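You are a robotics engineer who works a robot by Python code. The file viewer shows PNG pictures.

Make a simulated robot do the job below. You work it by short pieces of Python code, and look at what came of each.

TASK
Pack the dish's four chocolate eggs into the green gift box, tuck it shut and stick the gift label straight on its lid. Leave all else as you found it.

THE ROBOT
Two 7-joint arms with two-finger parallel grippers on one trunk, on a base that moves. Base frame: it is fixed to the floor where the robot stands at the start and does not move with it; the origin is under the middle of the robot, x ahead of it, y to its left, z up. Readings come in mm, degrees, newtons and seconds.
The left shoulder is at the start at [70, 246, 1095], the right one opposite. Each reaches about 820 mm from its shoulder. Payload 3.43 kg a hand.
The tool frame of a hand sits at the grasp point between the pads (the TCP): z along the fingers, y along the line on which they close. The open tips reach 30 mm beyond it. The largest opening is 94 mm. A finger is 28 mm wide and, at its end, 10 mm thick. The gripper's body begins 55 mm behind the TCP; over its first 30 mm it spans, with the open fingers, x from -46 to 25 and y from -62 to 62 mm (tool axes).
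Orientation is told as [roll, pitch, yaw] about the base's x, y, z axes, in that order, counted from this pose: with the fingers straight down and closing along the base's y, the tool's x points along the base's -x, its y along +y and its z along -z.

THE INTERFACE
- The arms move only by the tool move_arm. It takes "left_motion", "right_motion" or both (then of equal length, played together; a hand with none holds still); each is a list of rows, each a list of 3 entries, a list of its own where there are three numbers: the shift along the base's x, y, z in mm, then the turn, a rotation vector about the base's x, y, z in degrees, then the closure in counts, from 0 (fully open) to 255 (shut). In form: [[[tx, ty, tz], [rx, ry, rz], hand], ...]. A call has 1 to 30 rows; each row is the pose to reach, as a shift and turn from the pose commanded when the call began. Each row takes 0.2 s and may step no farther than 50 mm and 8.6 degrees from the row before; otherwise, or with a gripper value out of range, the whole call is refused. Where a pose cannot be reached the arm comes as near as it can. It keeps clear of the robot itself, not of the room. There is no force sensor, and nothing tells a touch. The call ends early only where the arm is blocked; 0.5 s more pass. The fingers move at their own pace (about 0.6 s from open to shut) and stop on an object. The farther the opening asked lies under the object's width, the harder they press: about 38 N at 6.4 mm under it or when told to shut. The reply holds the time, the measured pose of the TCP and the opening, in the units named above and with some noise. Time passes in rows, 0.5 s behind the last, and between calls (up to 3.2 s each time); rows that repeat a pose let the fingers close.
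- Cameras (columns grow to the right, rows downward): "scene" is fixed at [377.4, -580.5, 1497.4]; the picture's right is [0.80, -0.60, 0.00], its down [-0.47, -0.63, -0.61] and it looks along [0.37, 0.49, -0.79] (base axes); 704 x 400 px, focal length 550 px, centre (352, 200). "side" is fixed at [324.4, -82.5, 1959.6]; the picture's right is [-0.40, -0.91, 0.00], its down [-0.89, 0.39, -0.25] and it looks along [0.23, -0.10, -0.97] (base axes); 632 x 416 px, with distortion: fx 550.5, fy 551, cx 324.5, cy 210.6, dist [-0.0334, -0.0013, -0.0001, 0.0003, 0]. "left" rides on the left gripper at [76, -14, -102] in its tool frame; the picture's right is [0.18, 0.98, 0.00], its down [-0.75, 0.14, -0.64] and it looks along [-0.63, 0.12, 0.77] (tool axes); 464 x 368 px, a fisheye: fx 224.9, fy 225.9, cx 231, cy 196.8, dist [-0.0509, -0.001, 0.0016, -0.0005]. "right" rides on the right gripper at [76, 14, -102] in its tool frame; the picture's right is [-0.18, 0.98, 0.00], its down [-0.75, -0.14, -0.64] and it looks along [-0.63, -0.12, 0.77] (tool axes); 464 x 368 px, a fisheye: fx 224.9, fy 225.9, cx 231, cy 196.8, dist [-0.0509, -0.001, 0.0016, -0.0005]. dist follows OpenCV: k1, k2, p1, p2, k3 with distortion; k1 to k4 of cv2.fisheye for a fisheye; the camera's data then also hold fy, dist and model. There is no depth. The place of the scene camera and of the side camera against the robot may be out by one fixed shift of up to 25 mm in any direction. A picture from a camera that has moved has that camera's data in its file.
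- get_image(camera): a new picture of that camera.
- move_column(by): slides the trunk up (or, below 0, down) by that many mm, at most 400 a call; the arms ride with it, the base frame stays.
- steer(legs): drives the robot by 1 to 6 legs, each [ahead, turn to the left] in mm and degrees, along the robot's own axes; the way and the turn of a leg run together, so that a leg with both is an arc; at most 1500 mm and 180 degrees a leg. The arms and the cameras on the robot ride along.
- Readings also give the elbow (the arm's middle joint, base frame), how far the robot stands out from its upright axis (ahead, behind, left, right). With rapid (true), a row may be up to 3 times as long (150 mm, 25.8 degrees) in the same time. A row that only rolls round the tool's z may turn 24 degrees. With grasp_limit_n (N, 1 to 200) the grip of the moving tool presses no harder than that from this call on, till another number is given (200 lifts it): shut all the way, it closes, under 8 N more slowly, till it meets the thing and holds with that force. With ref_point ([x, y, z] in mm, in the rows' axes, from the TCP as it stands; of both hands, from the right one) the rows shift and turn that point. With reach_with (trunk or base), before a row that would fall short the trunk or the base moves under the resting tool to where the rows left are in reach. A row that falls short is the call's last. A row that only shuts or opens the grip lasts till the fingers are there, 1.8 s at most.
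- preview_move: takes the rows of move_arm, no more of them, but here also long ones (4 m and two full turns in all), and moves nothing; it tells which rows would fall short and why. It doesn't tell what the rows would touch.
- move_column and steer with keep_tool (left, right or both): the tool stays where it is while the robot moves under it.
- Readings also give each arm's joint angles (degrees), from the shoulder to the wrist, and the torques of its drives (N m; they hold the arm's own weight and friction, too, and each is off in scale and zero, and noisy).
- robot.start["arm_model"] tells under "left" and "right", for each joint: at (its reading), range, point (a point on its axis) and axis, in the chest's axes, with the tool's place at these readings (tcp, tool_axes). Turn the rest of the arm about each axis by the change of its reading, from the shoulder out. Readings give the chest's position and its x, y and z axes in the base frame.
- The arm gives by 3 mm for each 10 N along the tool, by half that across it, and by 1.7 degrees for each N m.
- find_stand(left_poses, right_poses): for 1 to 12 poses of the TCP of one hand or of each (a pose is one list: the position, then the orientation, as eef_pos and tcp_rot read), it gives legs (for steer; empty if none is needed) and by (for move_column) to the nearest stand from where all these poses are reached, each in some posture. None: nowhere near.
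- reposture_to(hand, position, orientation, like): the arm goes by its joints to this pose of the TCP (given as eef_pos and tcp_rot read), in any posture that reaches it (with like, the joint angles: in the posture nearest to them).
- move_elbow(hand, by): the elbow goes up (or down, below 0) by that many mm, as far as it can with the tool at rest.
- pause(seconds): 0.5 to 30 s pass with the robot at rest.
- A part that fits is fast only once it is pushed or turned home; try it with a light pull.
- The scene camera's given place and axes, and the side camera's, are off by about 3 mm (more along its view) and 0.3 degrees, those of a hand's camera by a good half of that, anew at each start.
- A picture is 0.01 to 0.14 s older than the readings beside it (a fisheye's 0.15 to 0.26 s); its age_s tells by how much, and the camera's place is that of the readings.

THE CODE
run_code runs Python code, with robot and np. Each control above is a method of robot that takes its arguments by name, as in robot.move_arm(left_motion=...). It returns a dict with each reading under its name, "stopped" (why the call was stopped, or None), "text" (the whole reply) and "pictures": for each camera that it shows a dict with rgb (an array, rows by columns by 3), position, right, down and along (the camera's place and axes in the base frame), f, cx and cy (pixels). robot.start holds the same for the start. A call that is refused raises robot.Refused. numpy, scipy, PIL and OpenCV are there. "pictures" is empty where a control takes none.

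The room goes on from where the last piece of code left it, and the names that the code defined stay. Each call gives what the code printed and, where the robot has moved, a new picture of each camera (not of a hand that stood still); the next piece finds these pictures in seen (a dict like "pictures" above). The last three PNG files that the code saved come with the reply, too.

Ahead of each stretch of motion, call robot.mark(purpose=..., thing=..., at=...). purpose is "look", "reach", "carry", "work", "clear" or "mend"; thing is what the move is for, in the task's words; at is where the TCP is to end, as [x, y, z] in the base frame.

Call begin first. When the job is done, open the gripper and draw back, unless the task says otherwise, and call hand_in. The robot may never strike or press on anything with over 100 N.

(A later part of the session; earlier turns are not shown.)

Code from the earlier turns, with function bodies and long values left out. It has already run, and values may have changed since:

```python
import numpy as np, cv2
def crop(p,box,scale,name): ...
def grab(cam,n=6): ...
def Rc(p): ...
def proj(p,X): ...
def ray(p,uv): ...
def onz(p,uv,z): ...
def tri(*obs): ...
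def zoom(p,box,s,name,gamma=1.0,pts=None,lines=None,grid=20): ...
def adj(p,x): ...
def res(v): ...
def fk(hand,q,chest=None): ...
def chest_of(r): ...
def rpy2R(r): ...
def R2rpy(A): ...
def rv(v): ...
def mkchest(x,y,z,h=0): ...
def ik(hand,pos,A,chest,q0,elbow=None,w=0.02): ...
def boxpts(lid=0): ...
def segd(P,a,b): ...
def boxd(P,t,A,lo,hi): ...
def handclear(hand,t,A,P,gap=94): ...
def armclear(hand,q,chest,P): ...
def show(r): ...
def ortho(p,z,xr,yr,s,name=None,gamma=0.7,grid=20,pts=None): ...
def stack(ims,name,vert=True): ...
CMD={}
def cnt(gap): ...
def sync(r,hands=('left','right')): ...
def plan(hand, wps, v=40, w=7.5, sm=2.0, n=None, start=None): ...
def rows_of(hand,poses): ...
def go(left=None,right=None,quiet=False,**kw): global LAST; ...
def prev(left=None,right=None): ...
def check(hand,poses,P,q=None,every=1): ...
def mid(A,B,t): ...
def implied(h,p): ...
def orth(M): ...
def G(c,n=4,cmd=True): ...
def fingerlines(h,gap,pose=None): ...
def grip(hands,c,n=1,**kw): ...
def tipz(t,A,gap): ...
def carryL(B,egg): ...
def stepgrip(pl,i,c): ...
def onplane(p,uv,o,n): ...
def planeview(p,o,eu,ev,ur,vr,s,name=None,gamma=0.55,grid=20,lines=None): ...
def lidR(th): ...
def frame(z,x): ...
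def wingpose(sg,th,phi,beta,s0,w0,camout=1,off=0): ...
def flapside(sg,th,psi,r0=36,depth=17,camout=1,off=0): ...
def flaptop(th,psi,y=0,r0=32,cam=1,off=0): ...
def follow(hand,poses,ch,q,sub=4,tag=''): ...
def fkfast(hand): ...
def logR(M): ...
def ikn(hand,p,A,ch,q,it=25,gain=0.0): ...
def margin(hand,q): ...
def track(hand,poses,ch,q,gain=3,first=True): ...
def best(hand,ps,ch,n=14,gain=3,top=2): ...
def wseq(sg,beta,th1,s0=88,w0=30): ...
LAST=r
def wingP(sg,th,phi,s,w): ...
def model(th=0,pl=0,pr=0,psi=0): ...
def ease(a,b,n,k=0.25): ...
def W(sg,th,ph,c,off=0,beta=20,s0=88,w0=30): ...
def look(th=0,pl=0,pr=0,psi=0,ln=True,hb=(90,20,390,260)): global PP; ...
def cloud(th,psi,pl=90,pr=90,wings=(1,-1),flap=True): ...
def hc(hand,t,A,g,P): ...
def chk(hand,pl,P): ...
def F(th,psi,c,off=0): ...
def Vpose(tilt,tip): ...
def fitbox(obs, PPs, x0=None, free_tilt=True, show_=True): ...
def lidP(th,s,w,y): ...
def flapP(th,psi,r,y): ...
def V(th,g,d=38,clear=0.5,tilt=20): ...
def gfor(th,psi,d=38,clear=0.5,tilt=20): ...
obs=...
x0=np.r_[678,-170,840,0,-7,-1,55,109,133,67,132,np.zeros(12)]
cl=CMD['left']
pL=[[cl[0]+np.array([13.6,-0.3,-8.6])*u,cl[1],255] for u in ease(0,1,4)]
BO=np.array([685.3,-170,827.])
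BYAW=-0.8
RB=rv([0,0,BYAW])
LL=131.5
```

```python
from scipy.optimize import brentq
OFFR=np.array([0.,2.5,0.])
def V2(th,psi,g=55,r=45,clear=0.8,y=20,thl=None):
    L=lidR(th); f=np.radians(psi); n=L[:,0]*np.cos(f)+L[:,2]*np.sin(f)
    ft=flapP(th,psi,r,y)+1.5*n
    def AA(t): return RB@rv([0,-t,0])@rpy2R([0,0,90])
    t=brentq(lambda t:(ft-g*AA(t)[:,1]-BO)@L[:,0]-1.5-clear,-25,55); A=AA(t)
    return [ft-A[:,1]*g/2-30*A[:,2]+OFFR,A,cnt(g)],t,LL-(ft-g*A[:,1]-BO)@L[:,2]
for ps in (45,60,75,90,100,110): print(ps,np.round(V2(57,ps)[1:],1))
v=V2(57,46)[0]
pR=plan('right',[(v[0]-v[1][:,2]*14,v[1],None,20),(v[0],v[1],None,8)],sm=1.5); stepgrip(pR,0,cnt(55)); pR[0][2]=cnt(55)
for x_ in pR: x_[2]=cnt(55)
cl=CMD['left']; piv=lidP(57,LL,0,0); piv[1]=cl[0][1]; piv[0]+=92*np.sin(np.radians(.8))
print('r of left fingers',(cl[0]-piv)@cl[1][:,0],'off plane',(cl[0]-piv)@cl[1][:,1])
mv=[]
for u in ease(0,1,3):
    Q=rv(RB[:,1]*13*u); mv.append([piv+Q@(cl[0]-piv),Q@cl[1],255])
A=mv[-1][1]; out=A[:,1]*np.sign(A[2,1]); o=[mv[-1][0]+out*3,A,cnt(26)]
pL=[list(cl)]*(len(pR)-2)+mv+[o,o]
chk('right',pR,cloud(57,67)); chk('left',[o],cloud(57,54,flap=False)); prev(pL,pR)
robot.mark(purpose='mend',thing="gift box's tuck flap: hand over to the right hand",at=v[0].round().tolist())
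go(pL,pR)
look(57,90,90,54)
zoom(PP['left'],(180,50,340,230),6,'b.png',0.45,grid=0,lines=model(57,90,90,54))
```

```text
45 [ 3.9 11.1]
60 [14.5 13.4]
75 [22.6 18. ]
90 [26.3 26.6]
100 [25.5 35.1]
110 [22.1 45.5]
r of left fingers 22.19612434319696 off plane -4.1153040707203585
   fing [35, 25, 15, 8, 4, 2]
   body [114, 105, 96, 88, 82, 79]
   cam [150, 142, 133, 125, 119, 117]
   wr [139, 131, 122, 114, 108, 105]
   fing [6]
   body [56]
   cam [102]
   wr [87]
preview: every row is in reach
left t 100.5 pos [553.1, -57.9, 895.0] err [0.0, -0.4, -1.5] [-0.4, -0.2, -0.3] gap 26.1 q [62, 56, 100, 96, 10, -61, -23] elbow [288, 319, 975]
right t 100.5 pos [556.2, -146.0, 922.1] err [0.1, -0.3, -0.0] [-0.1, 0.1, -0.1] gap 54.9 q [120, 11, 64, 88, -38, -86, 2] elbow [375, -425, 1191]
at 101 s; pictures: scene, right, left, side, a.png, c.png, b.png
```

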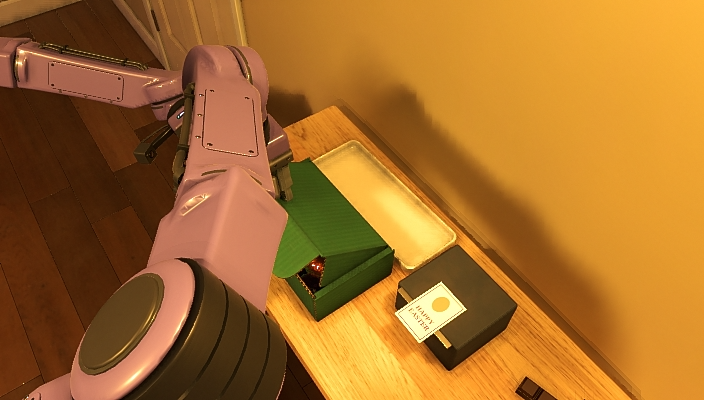

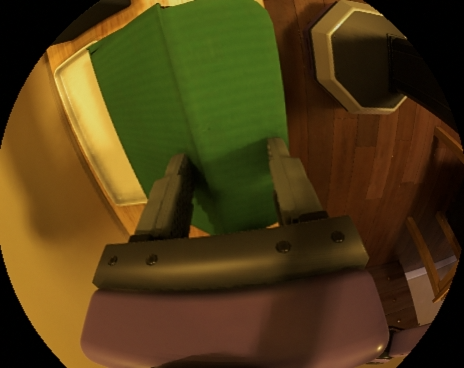

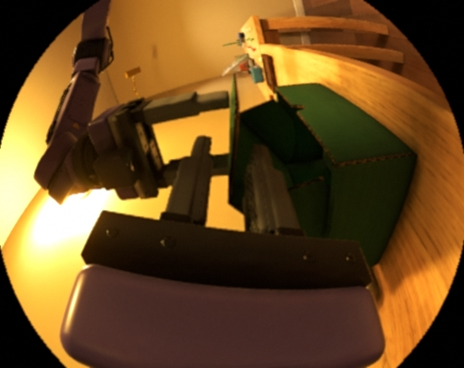

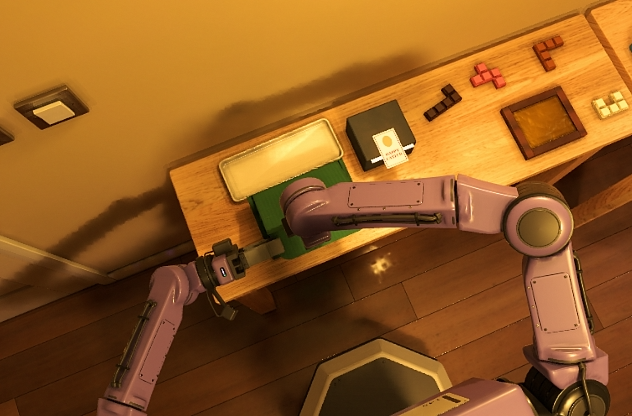

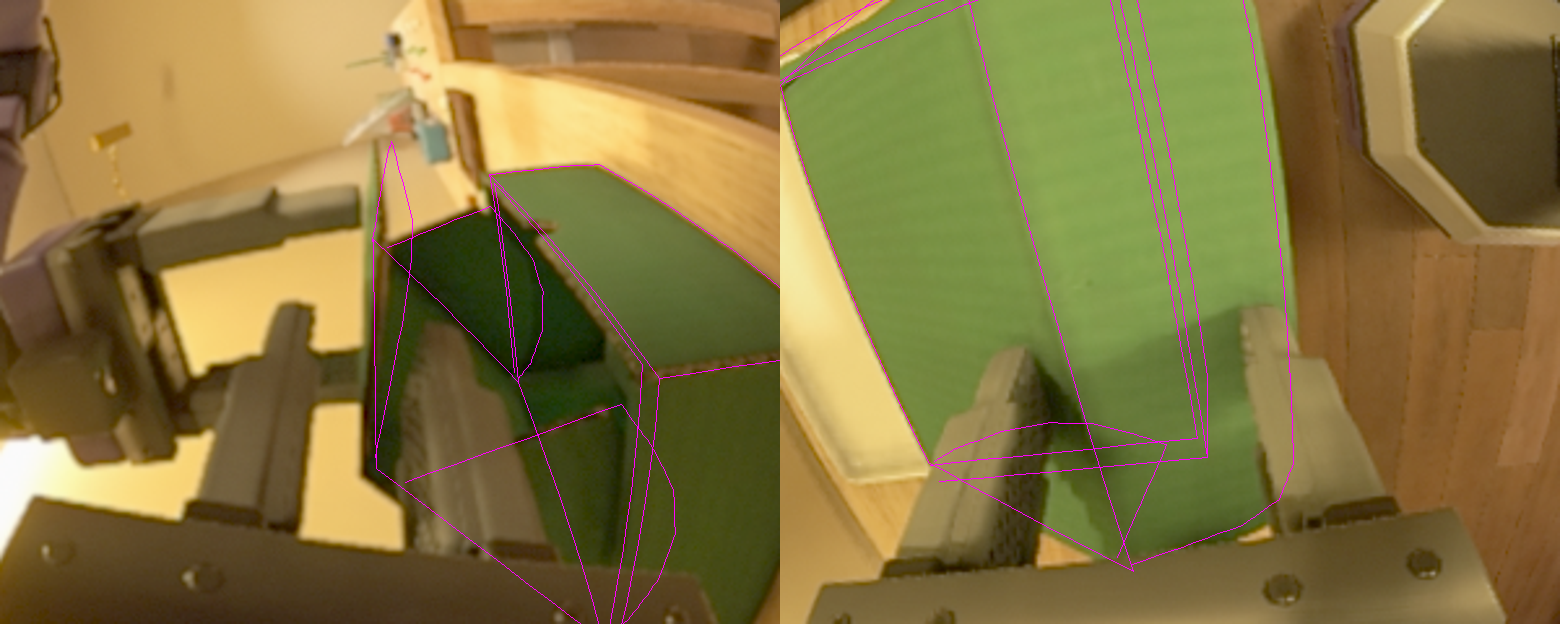

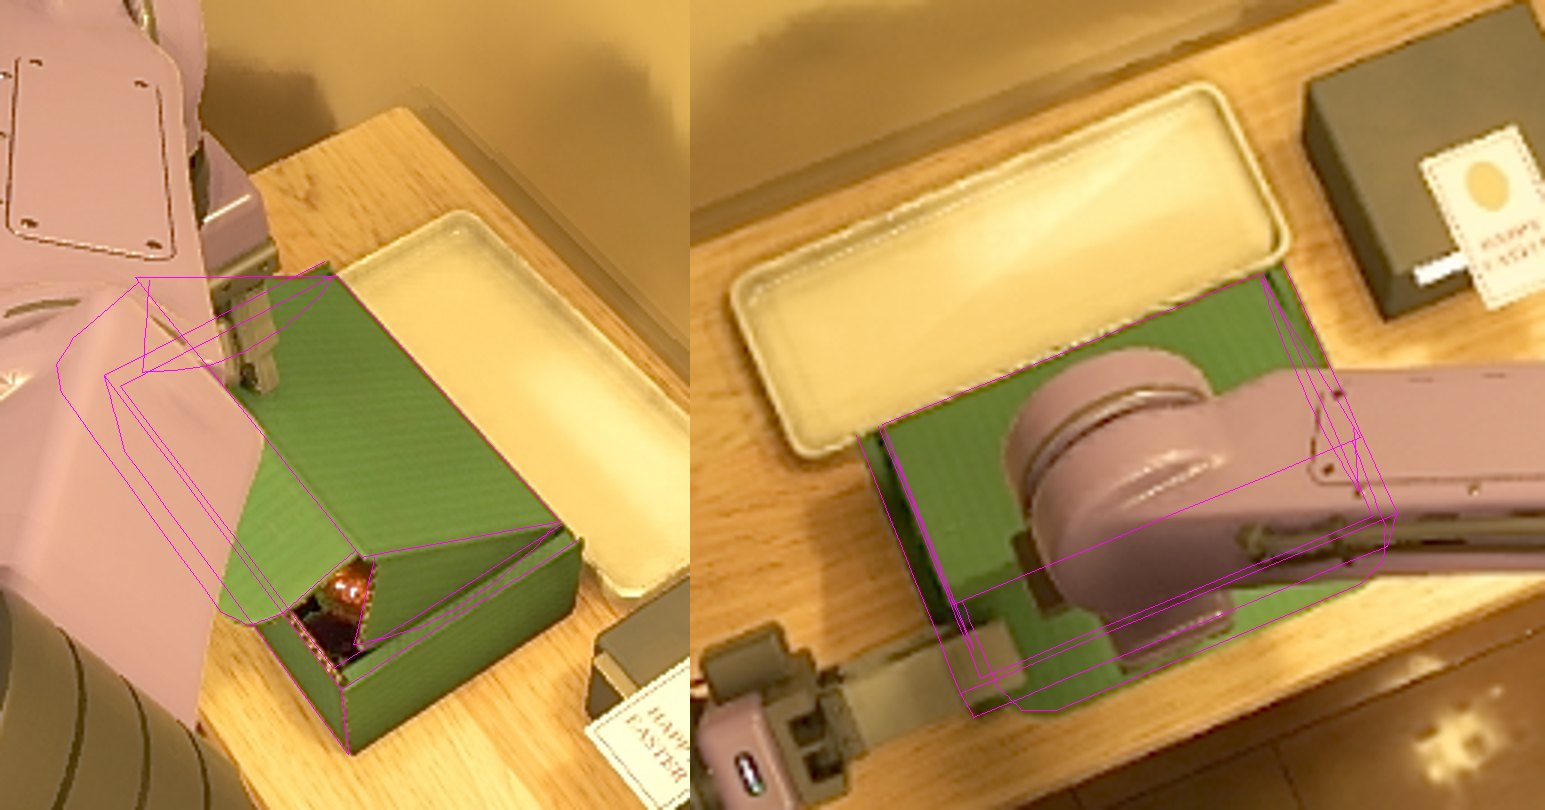

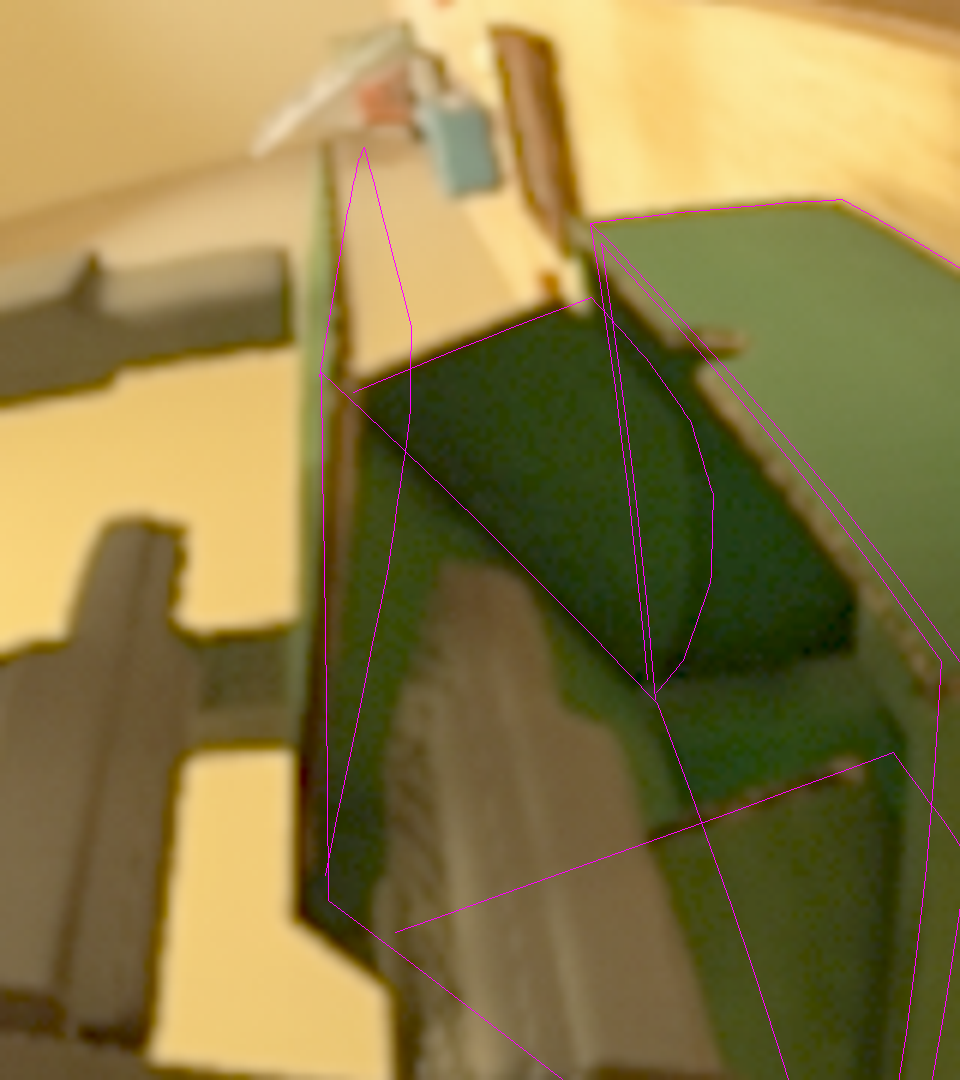

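```python
def backstop(tilt,gapx,y=22,z=-15,yaw=0):
    A=RB@rv([0,0,yaw])@frame([0,-np.cos(np.radians(tilt)),-np.sin(np.radians(tilt))],[-1,0,0])
    tip=BO+RB@np.array([1.5+14+gapx,y,z]); return tip-30*A[:,2],A
cl=CMD['left']
for tilt in (25,32):
    bs=backstop(tilt,0.5); b1=backstop(tilt,9)
    pL=plan('left',[(cl[0]-cl[1][:,2]*42,cl[1],None,16),(np.array([640,0,900]),mid(cl[1],bs[1],.6),None),(b1[0]+[0,70,45],bs[1],None),(b1[0]+[0,12,7],bs[1],None,25),(bs[0],bs[1],None,6)])
    stepgrip(pL,6,255)
    chk('left',pL,cloud(57,47)); prev(pL)
    m,Q=track('left',[x_[:2] for x_ in pL],chest_of(LAST),np.array(LAST['left_joint angles']),gain=1); print(m,Q[-1].round())
# distance between the hands through the tuck
def handpts(h,t,A):
    cy=-14 if h=='left' else 14
    P=[[a,b,z] for a in(-25,0,25) for b in np.linspace(-62,62,7) for z in(-55,-90,-125)]+[[-46,b,z] for b in(-22,22) for z in(-55,-110)]+[[80+a,cy+b,-107+c] for a in(-14,14) for b in(-14,14) for c in(-14,14)]+[[a,b,z] for a in(-14,14) for b in(-40,40) for z in(-30,0,30)]
    return t+np.array(P,float)@A.T
bs=backstop(28,.5)
for th,ps in [(57,47),(57,80),(57,110),(68,108)]:
    v=V2(th,ps)[0]; print(th,ps,{k:int(x_) for k,x_ in hc('left',bs[0],bs[1],255,handpts('right',v[0],v[1])).items()})
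```

```text
fing [6, 6, 15, 26, 33, 40, 39, 28, 19, 13, 9, 8, 6, 3, 1, 0]
   body [60, 70, 70, 73, 78, 85, 87, 84, 77, 62, 39, 20, 9, 4, 1, 0]
   cam [102, 102, 102, 108, 122, 139, 148, 129, 109, 89, 67, 48, 38, 32, 29, 27]
   wr [87, 87, 88, 95, 106, 119, 123, 120, 114, 93, 70, 51, 40, 35, 31, 29]
preview: every row is in reach
39 [ 80.  19.  77.  43.   6. -72.  13.]
   fing [6, 6, 16, 27, 32, 39, 40, 32, 20, 15, 10, 8, 6, 3, 1, 0]
   body [60, 70, 70, 73, 80, 88, 93, 94, 89, 70, 46, 25, 13, 8, 4, 3]
   cam [102, 102, 103, 109, 124, 142, 150, 131, 110, 90, 67, 47, 35, 29, 25, 23]
   wr [87, 87, 89, 96, 109, 124, 132, 134, 122, 101, 78, 58, 47, 41, 37, 36]
preview: every row is in reach
42 [ 84.  19.  75.  46.  -1. -69.  18.]
57 47 {'fing': 101, 'body': 84, 'cam': 84, 'wr': 113}
57 80 {'fing': 95, 'body': 79, 'cam': 83, 'wr': 109}
57 110 {'fing': 71, 'body': 64, 'cam': 82, 'wr': 97}
68 108 {'fing': 76, 'body': 76, 'cam': 83, 'wr': 104}
at 101 s; pictures: scene, side
```

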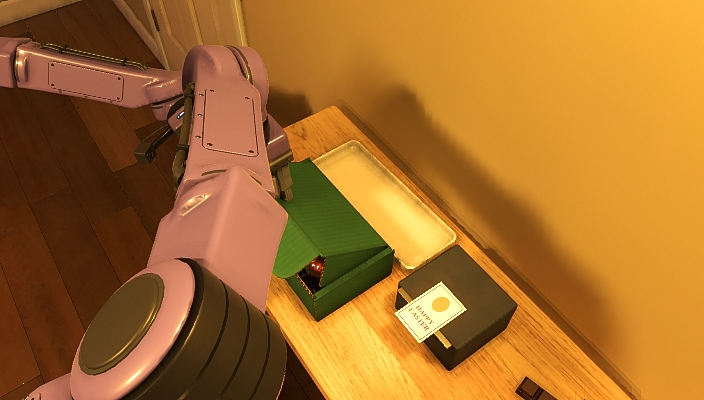

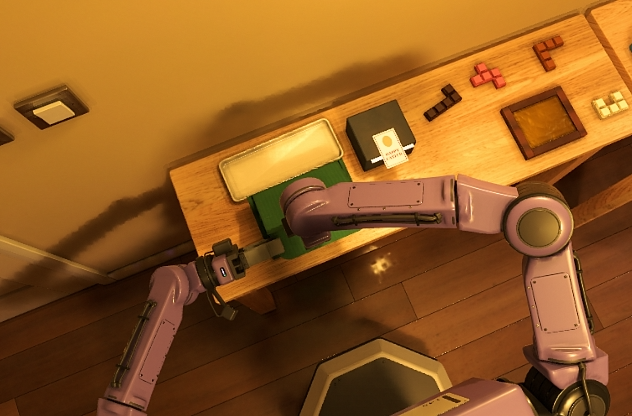

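```python
bs=backstop(30,0.8,y=31,yaw=-3); b1=backstop(30,9,y=31,yaw=-3)
pL=plan('left',[(cl[0]-cl[1][:,2]*42,cl[1],None,16),(np.array([640,0,900]),mid(cl[1],bs[1],.6),None),(b1[0]+[0,70,45],bs[1],None),(b1[0]+[0,12,7],bs[1],None,25),(bs[0],bs[1],None,6)])
stepgrip(pL,6,255); chk('left',pL[-5:],cloud(57,47)); prev(pL)
robot.mark(purpose='reach',thing="gift box's back wall (hold it against sliding)",at=bs[0].round().tolist())
go(pL)
look(57,90,90,47)
zoom(PP['left'],(60,0,340,250),4,'b.png',0.45,grid=0,lines=model(57,90,90,47))
```

```text
fing [9, 7, 5, 3, 2]
   body [33, 21, 15, 12, 10]
   cam [60, 49, 43, 39, 37]
   wr [64, 52, 47, 43, 41]
preview: every row is in reach
left t 104.1 pos [703.7, -112.9, 826.0] err [-0.1, 0.4, -1.0] [-0.3, 0.1, 0.0] gap 0.2 q [80, 17, 82, 39, -2, -78, 18] elbow [403, 150, 1002]
at 104 s; pictures: scene, left, side, a.png, c.png, b.png
```

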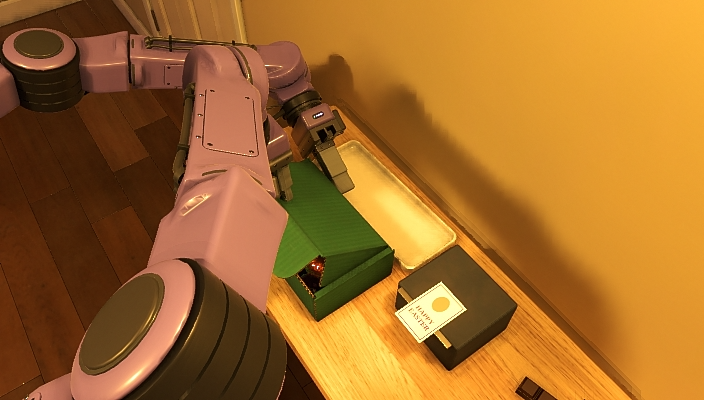

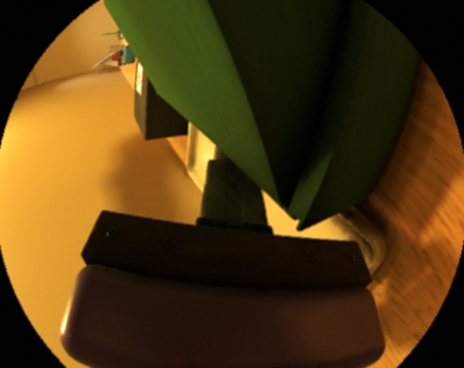

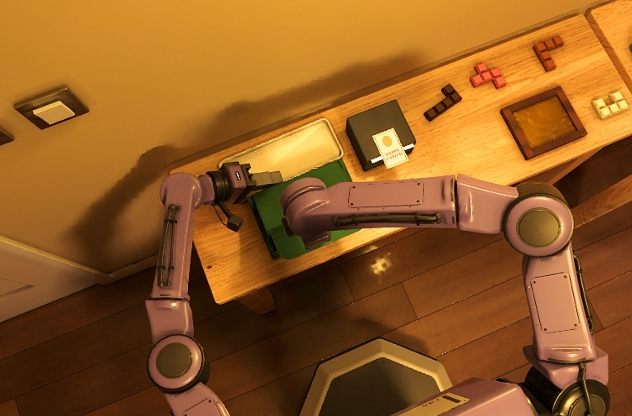

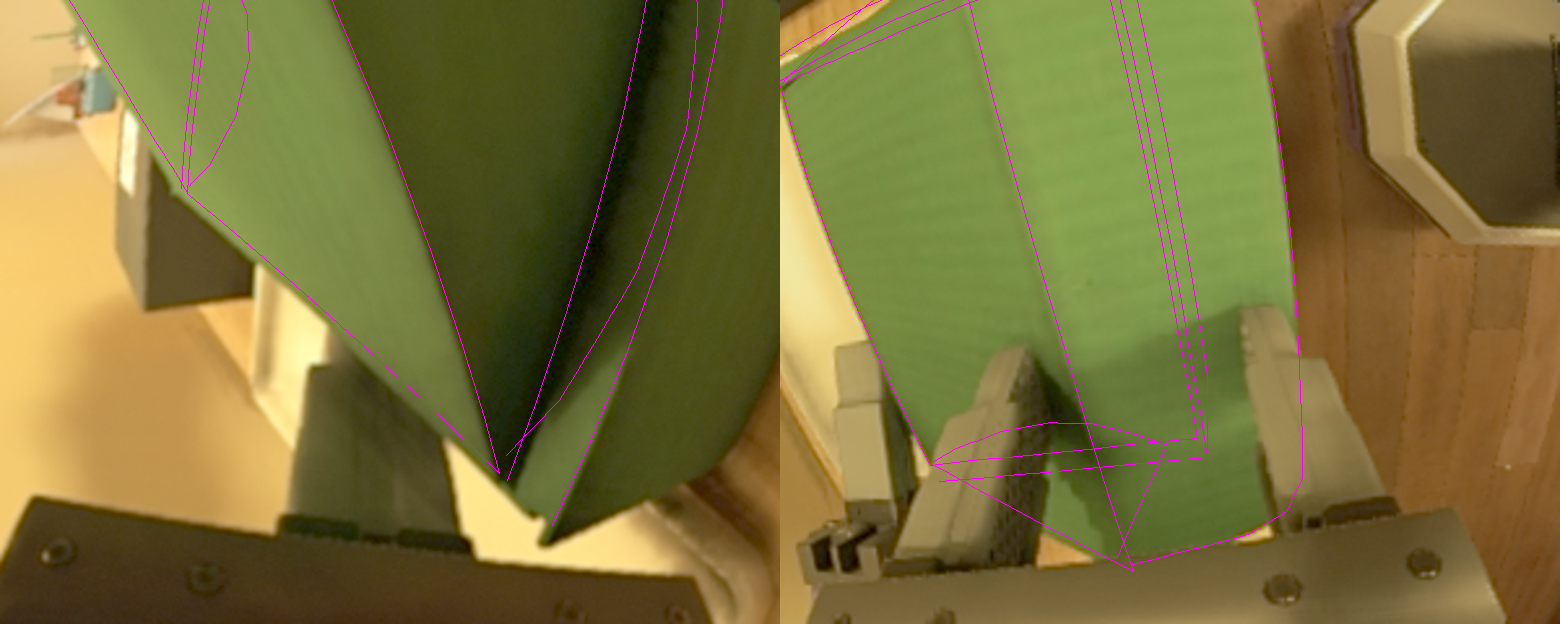

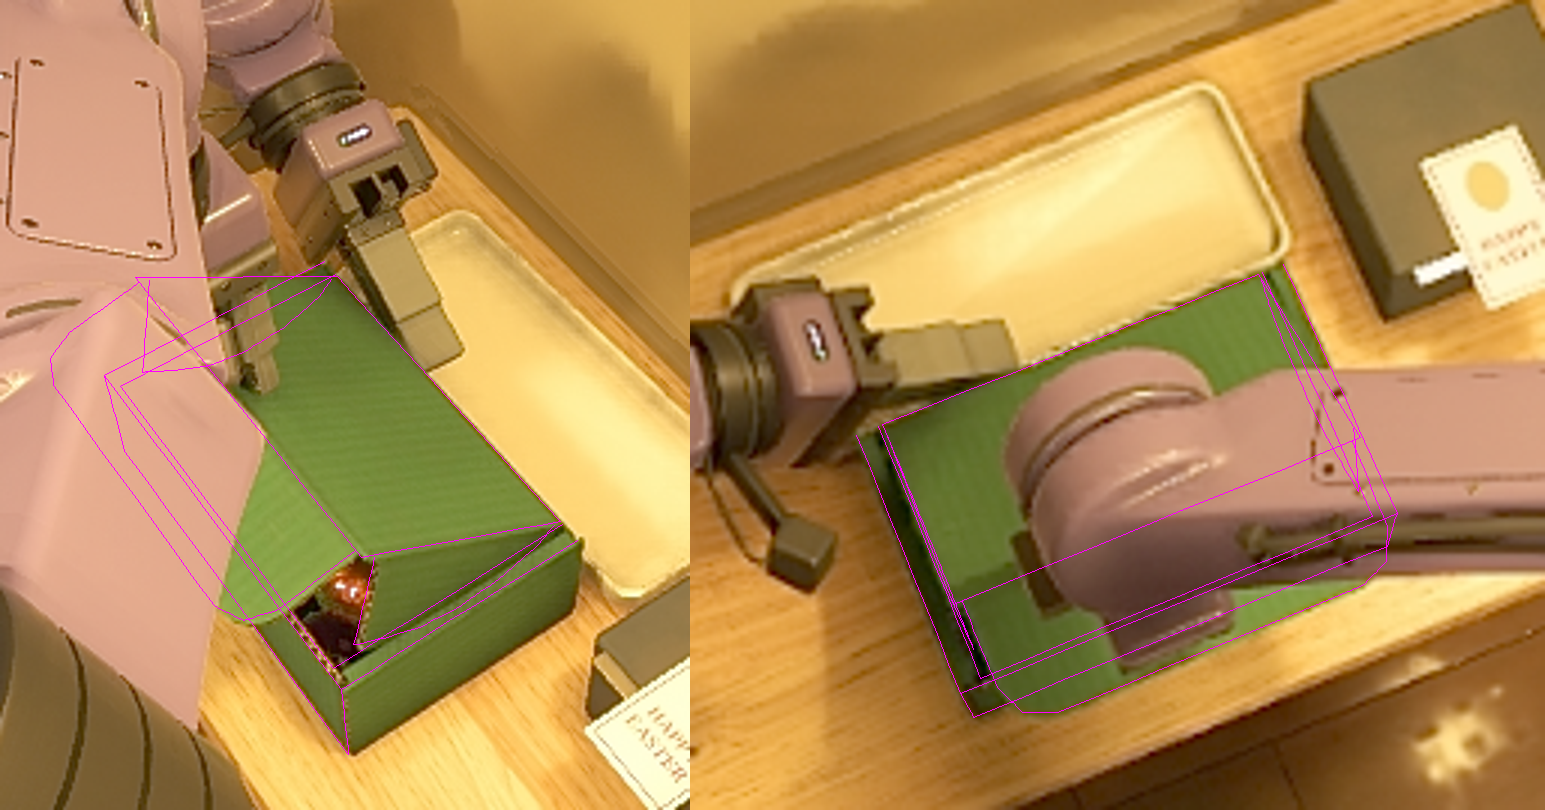

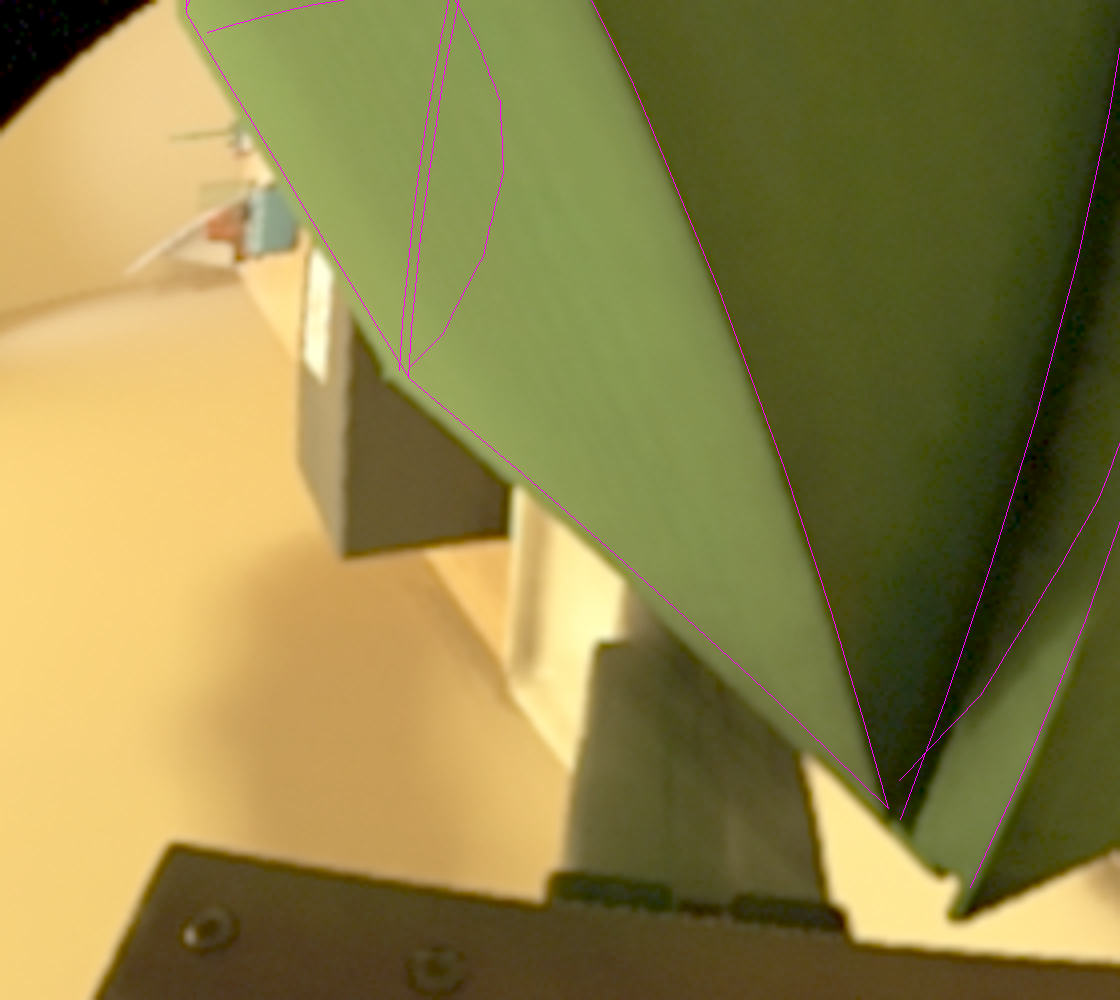

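```python
pR=[V2(57,ps,r=45-2*(ps-46)/42)[0] for ps in ease(46,88,9)]
robot.mark(purpose='work',thing="gift box's tuck flap: fold down",at=pR[-1][0].round().tolist())
go(None,pR)
look(57,90,90,88)
zoom(PP['scene'],(255,220,405,330),7,'b.png',0.55,grid=0,lines=model(57,90,90,88))
```

```text
right t 106.2 pos [561.6, -146.9, 903.5] err [-1.9, -1.1, 1.1] [-0.3, 0.4, 0.1] gap 55.3 q [124, 11, 59, 100, -62, -71, 13] elbow [366, -428, 1206]
at 106 s; pictures: scene, right, side, a.png, c.png, b.png
```

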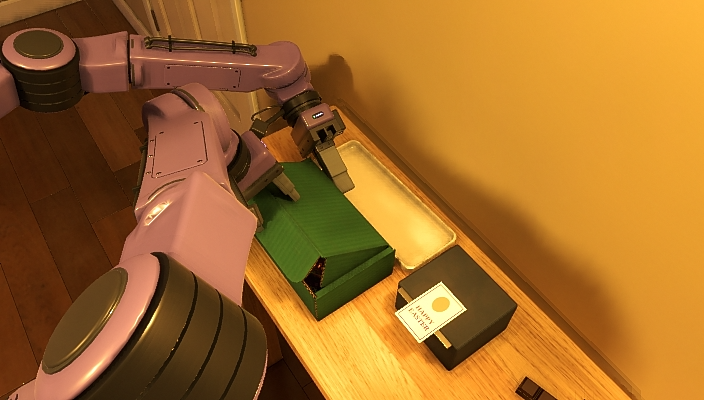

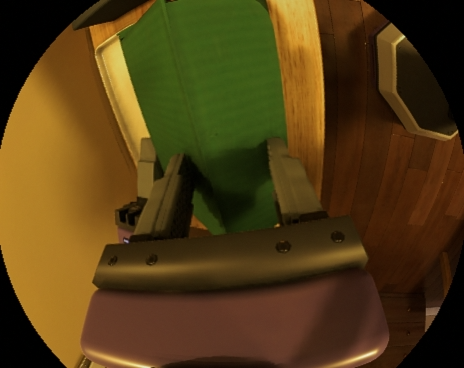

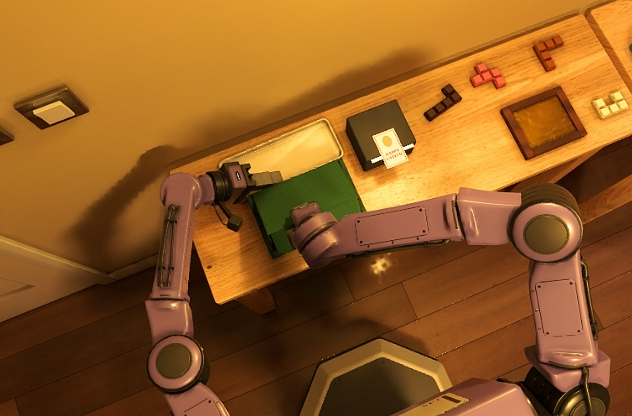

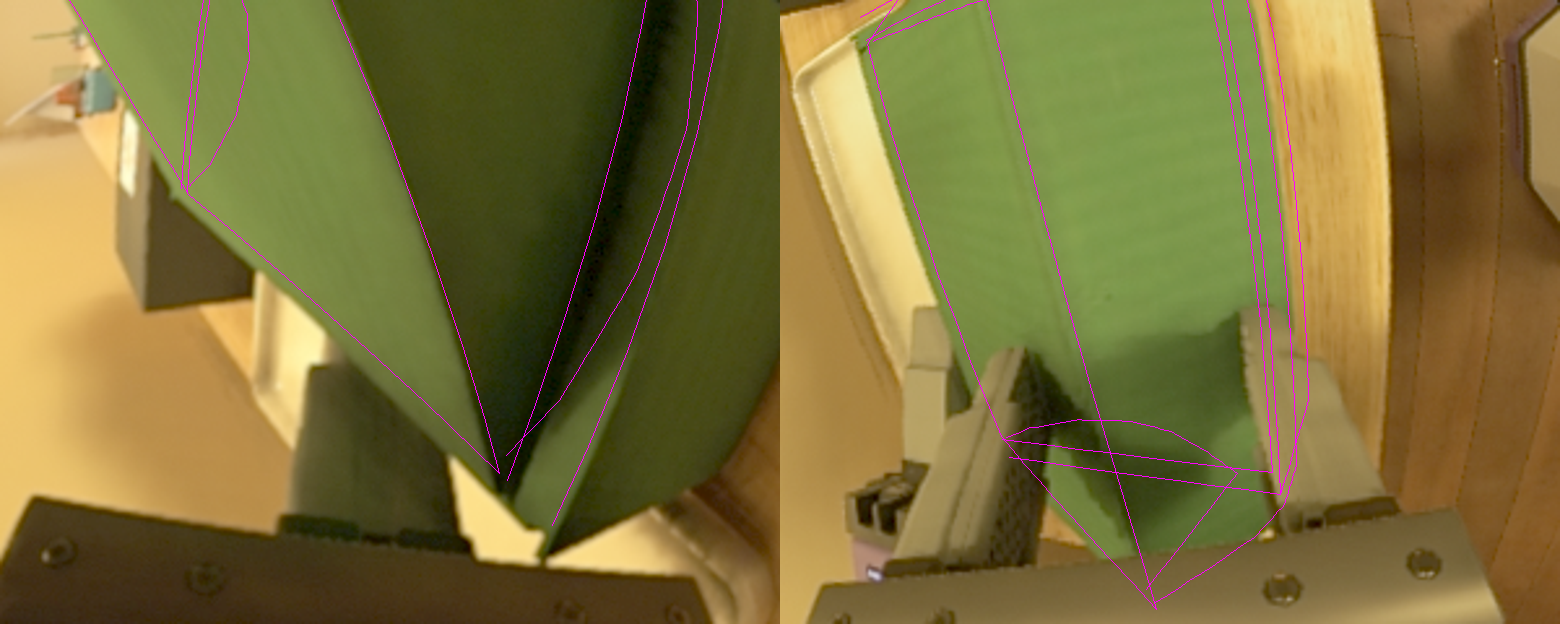

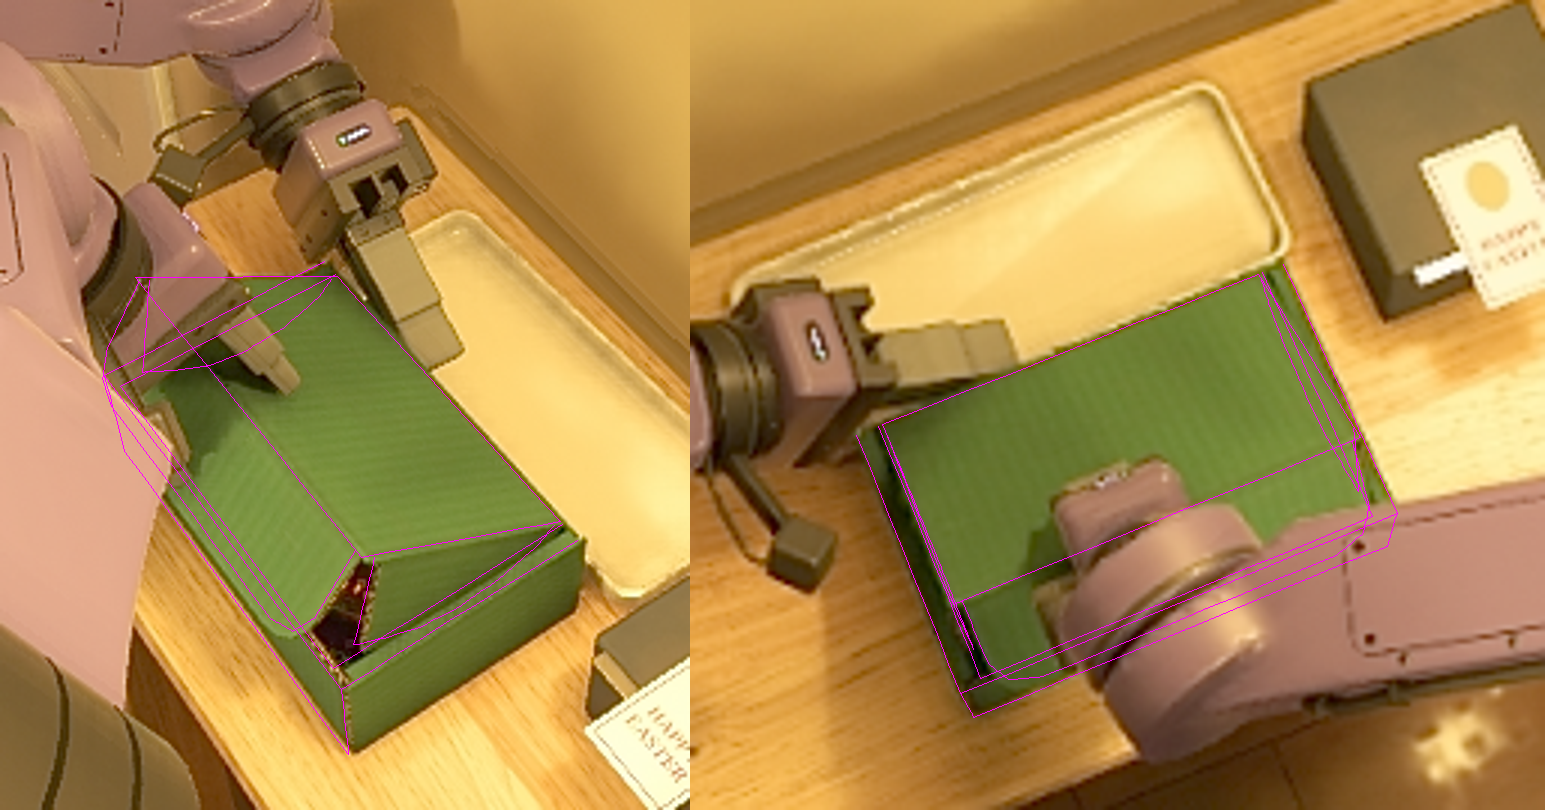

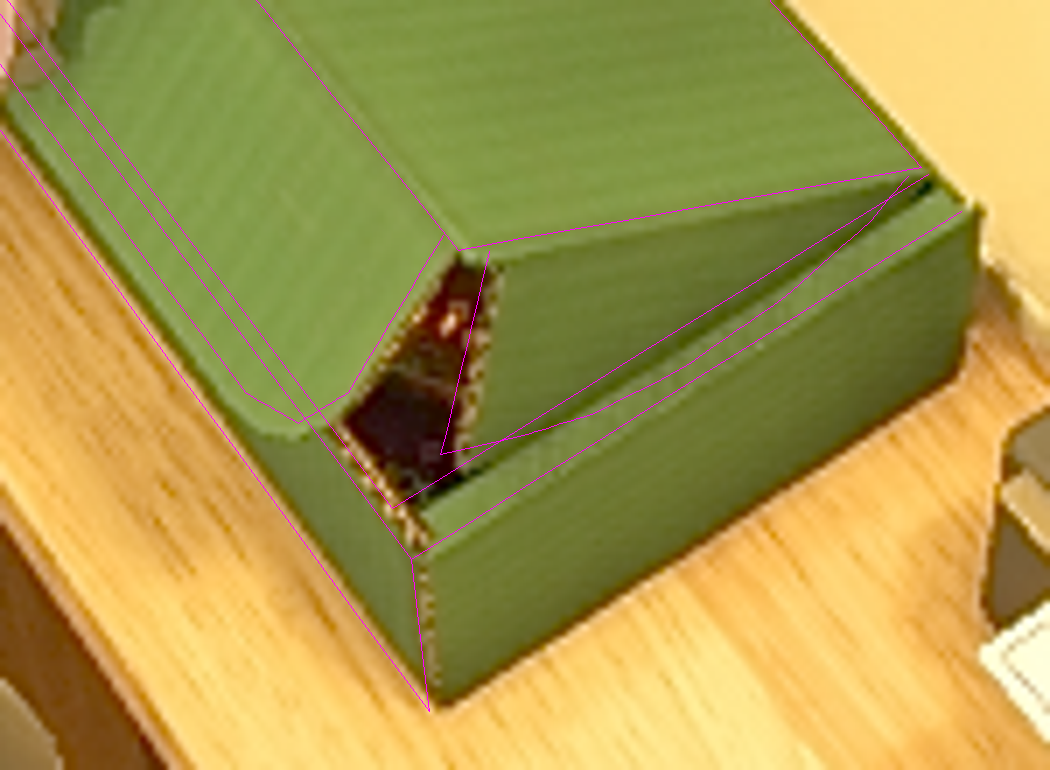

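```python
BO=np.array([687.2,-170.4,827.])
pR=[V2(57+0.8*(ps-88)/25,ps,r=43-1.5*(ps-88)/25)[0] for ps in ease(88,113,6)]
robot.mark(purpose='work',thing="gift box's tuck flap: press in behind the front wall",at=pR[-1][0].round().tolist())
go(None,pR)
look(58,90,90,111)
stack([zoom(PP['scene'],(245,215,365,330),7,None,0.55,grid=0,lines=L) for L in (None,model(58,90,90,111))],'b.png',vert=False)
```

```text
right t 107.8 pos [583.3, -146.1, 893.4] err [-2.9, 0.4, 0.6] [-0.1, 0.3, 0.2] gap 55.1 q [119, 10, 60, 90, -54, -74, 4] elbow [378, -422, 1183]
at 108 s; pictures: scene, right, side, a.png, c.png, b.png
```

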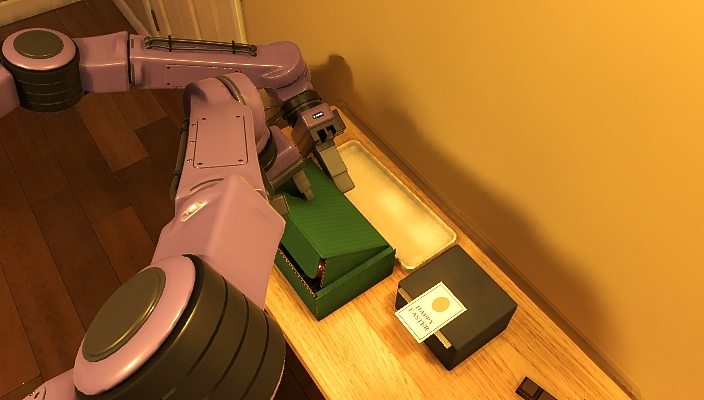

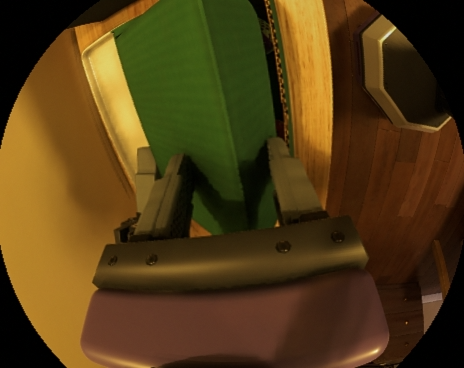

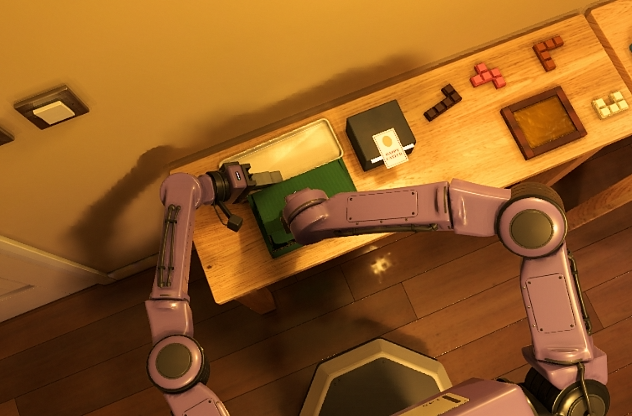

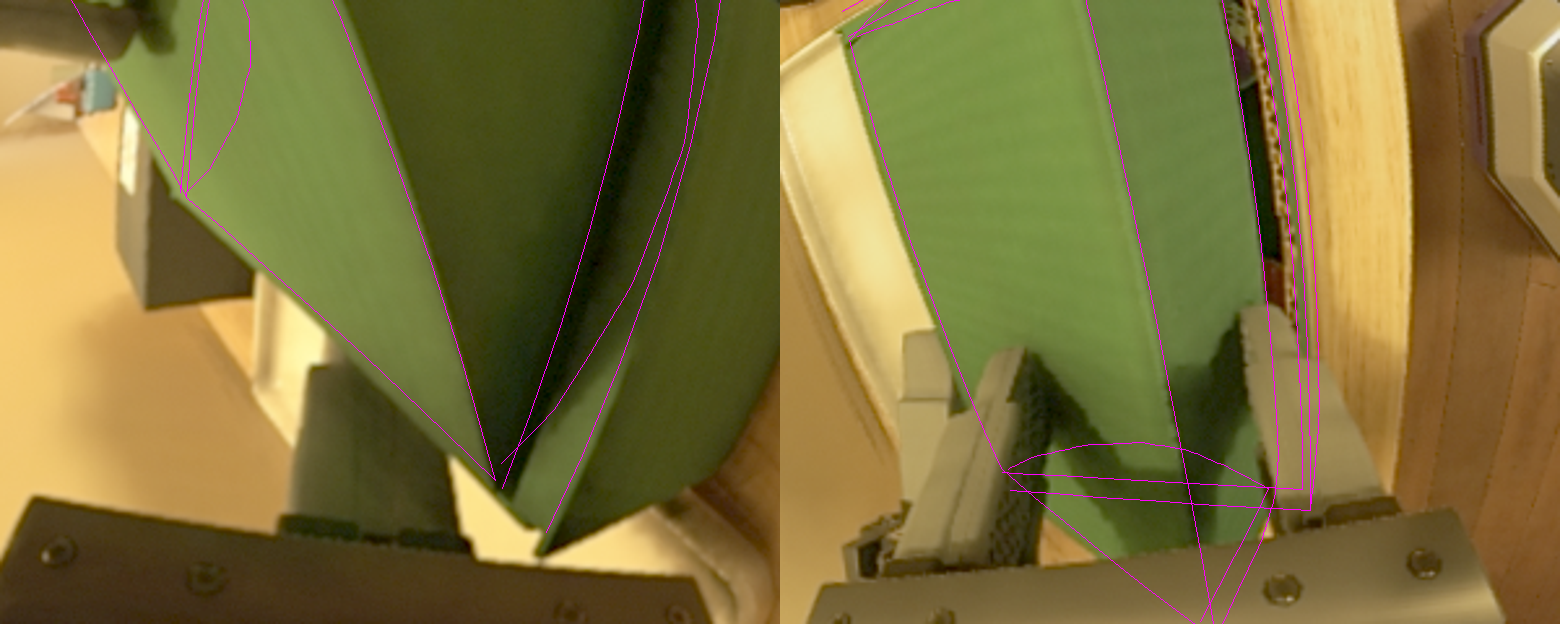

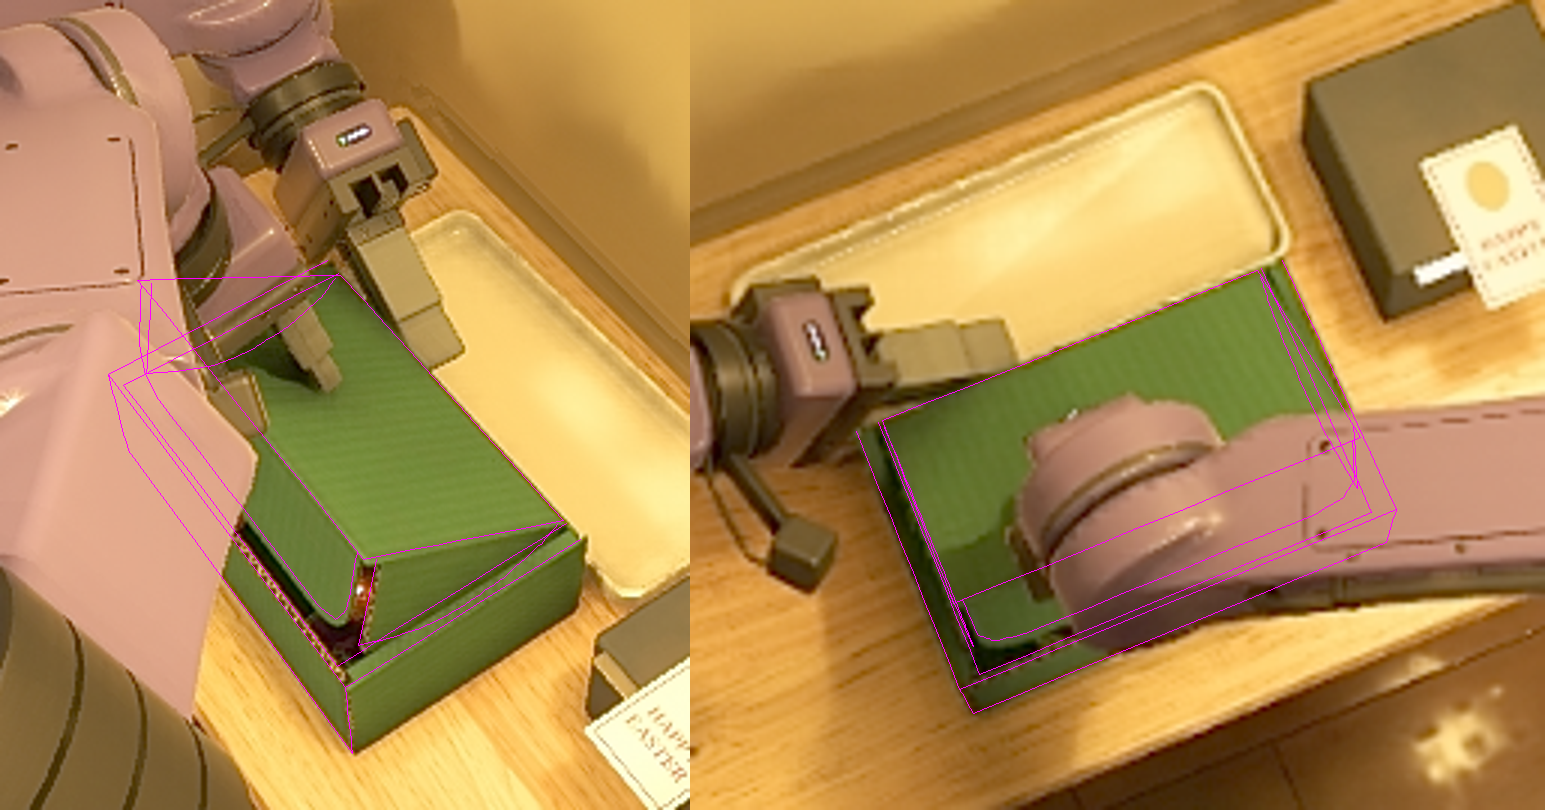

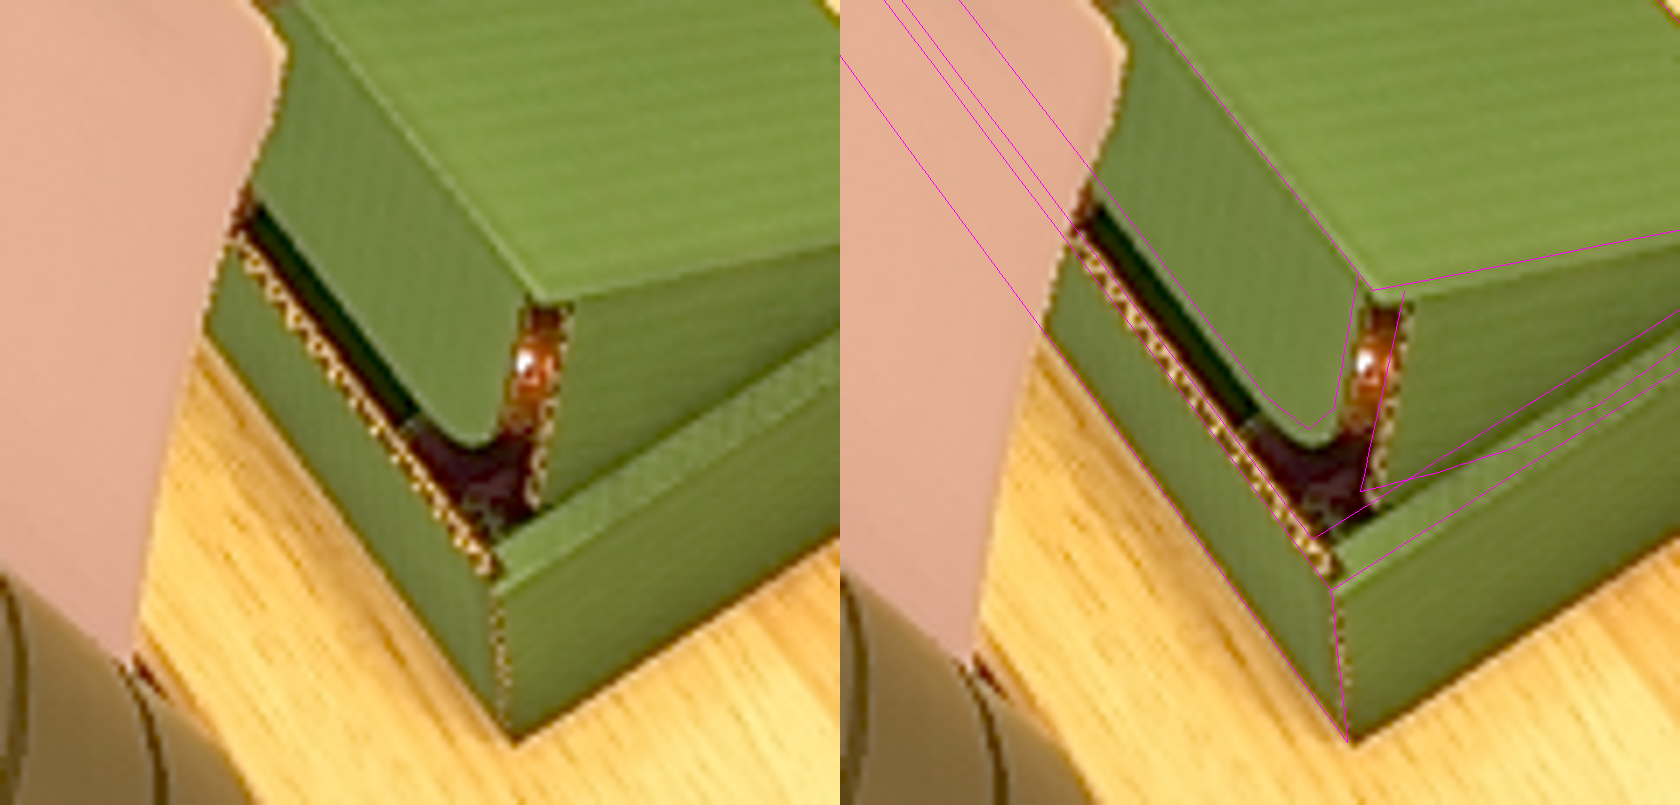

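```python
pr=G('right',8); ps_=G('scene',8)
B=lambda x,y,z:BO+RB@np.array([x,y,z],float)
GL=[[B(xx,95,-47),B(xx,-95,-47)] for xx in (-130,-120,-110)]
stack([zoom(pr,(240,0,310,150),7,None,0.33,grid=0,lines=L) for L in (None,GL)]+[zoom(ps_,(270,235,340,305),10,None,0.33,grid=0,lines=GL)],'a.png',vert=False)
for uv in [(319.8,266.5),(313,283),(303,274)]: print(RB.T@(onz(ps_,uv,785)-BO))
stack([ortho(p,782,(540,680),(-290,-60),3.2,gamma=0.35) for p in (pr,ps_)],'b.png',vert=False)
```

```text
[-87.40568028 -49.88855608 -42.        ]
[-110.65465434  -66.97449966  -42.        ]
[-114.27505994  -46.050212    -42.        ]
at 108 s; pictures: a.png, b.png
```

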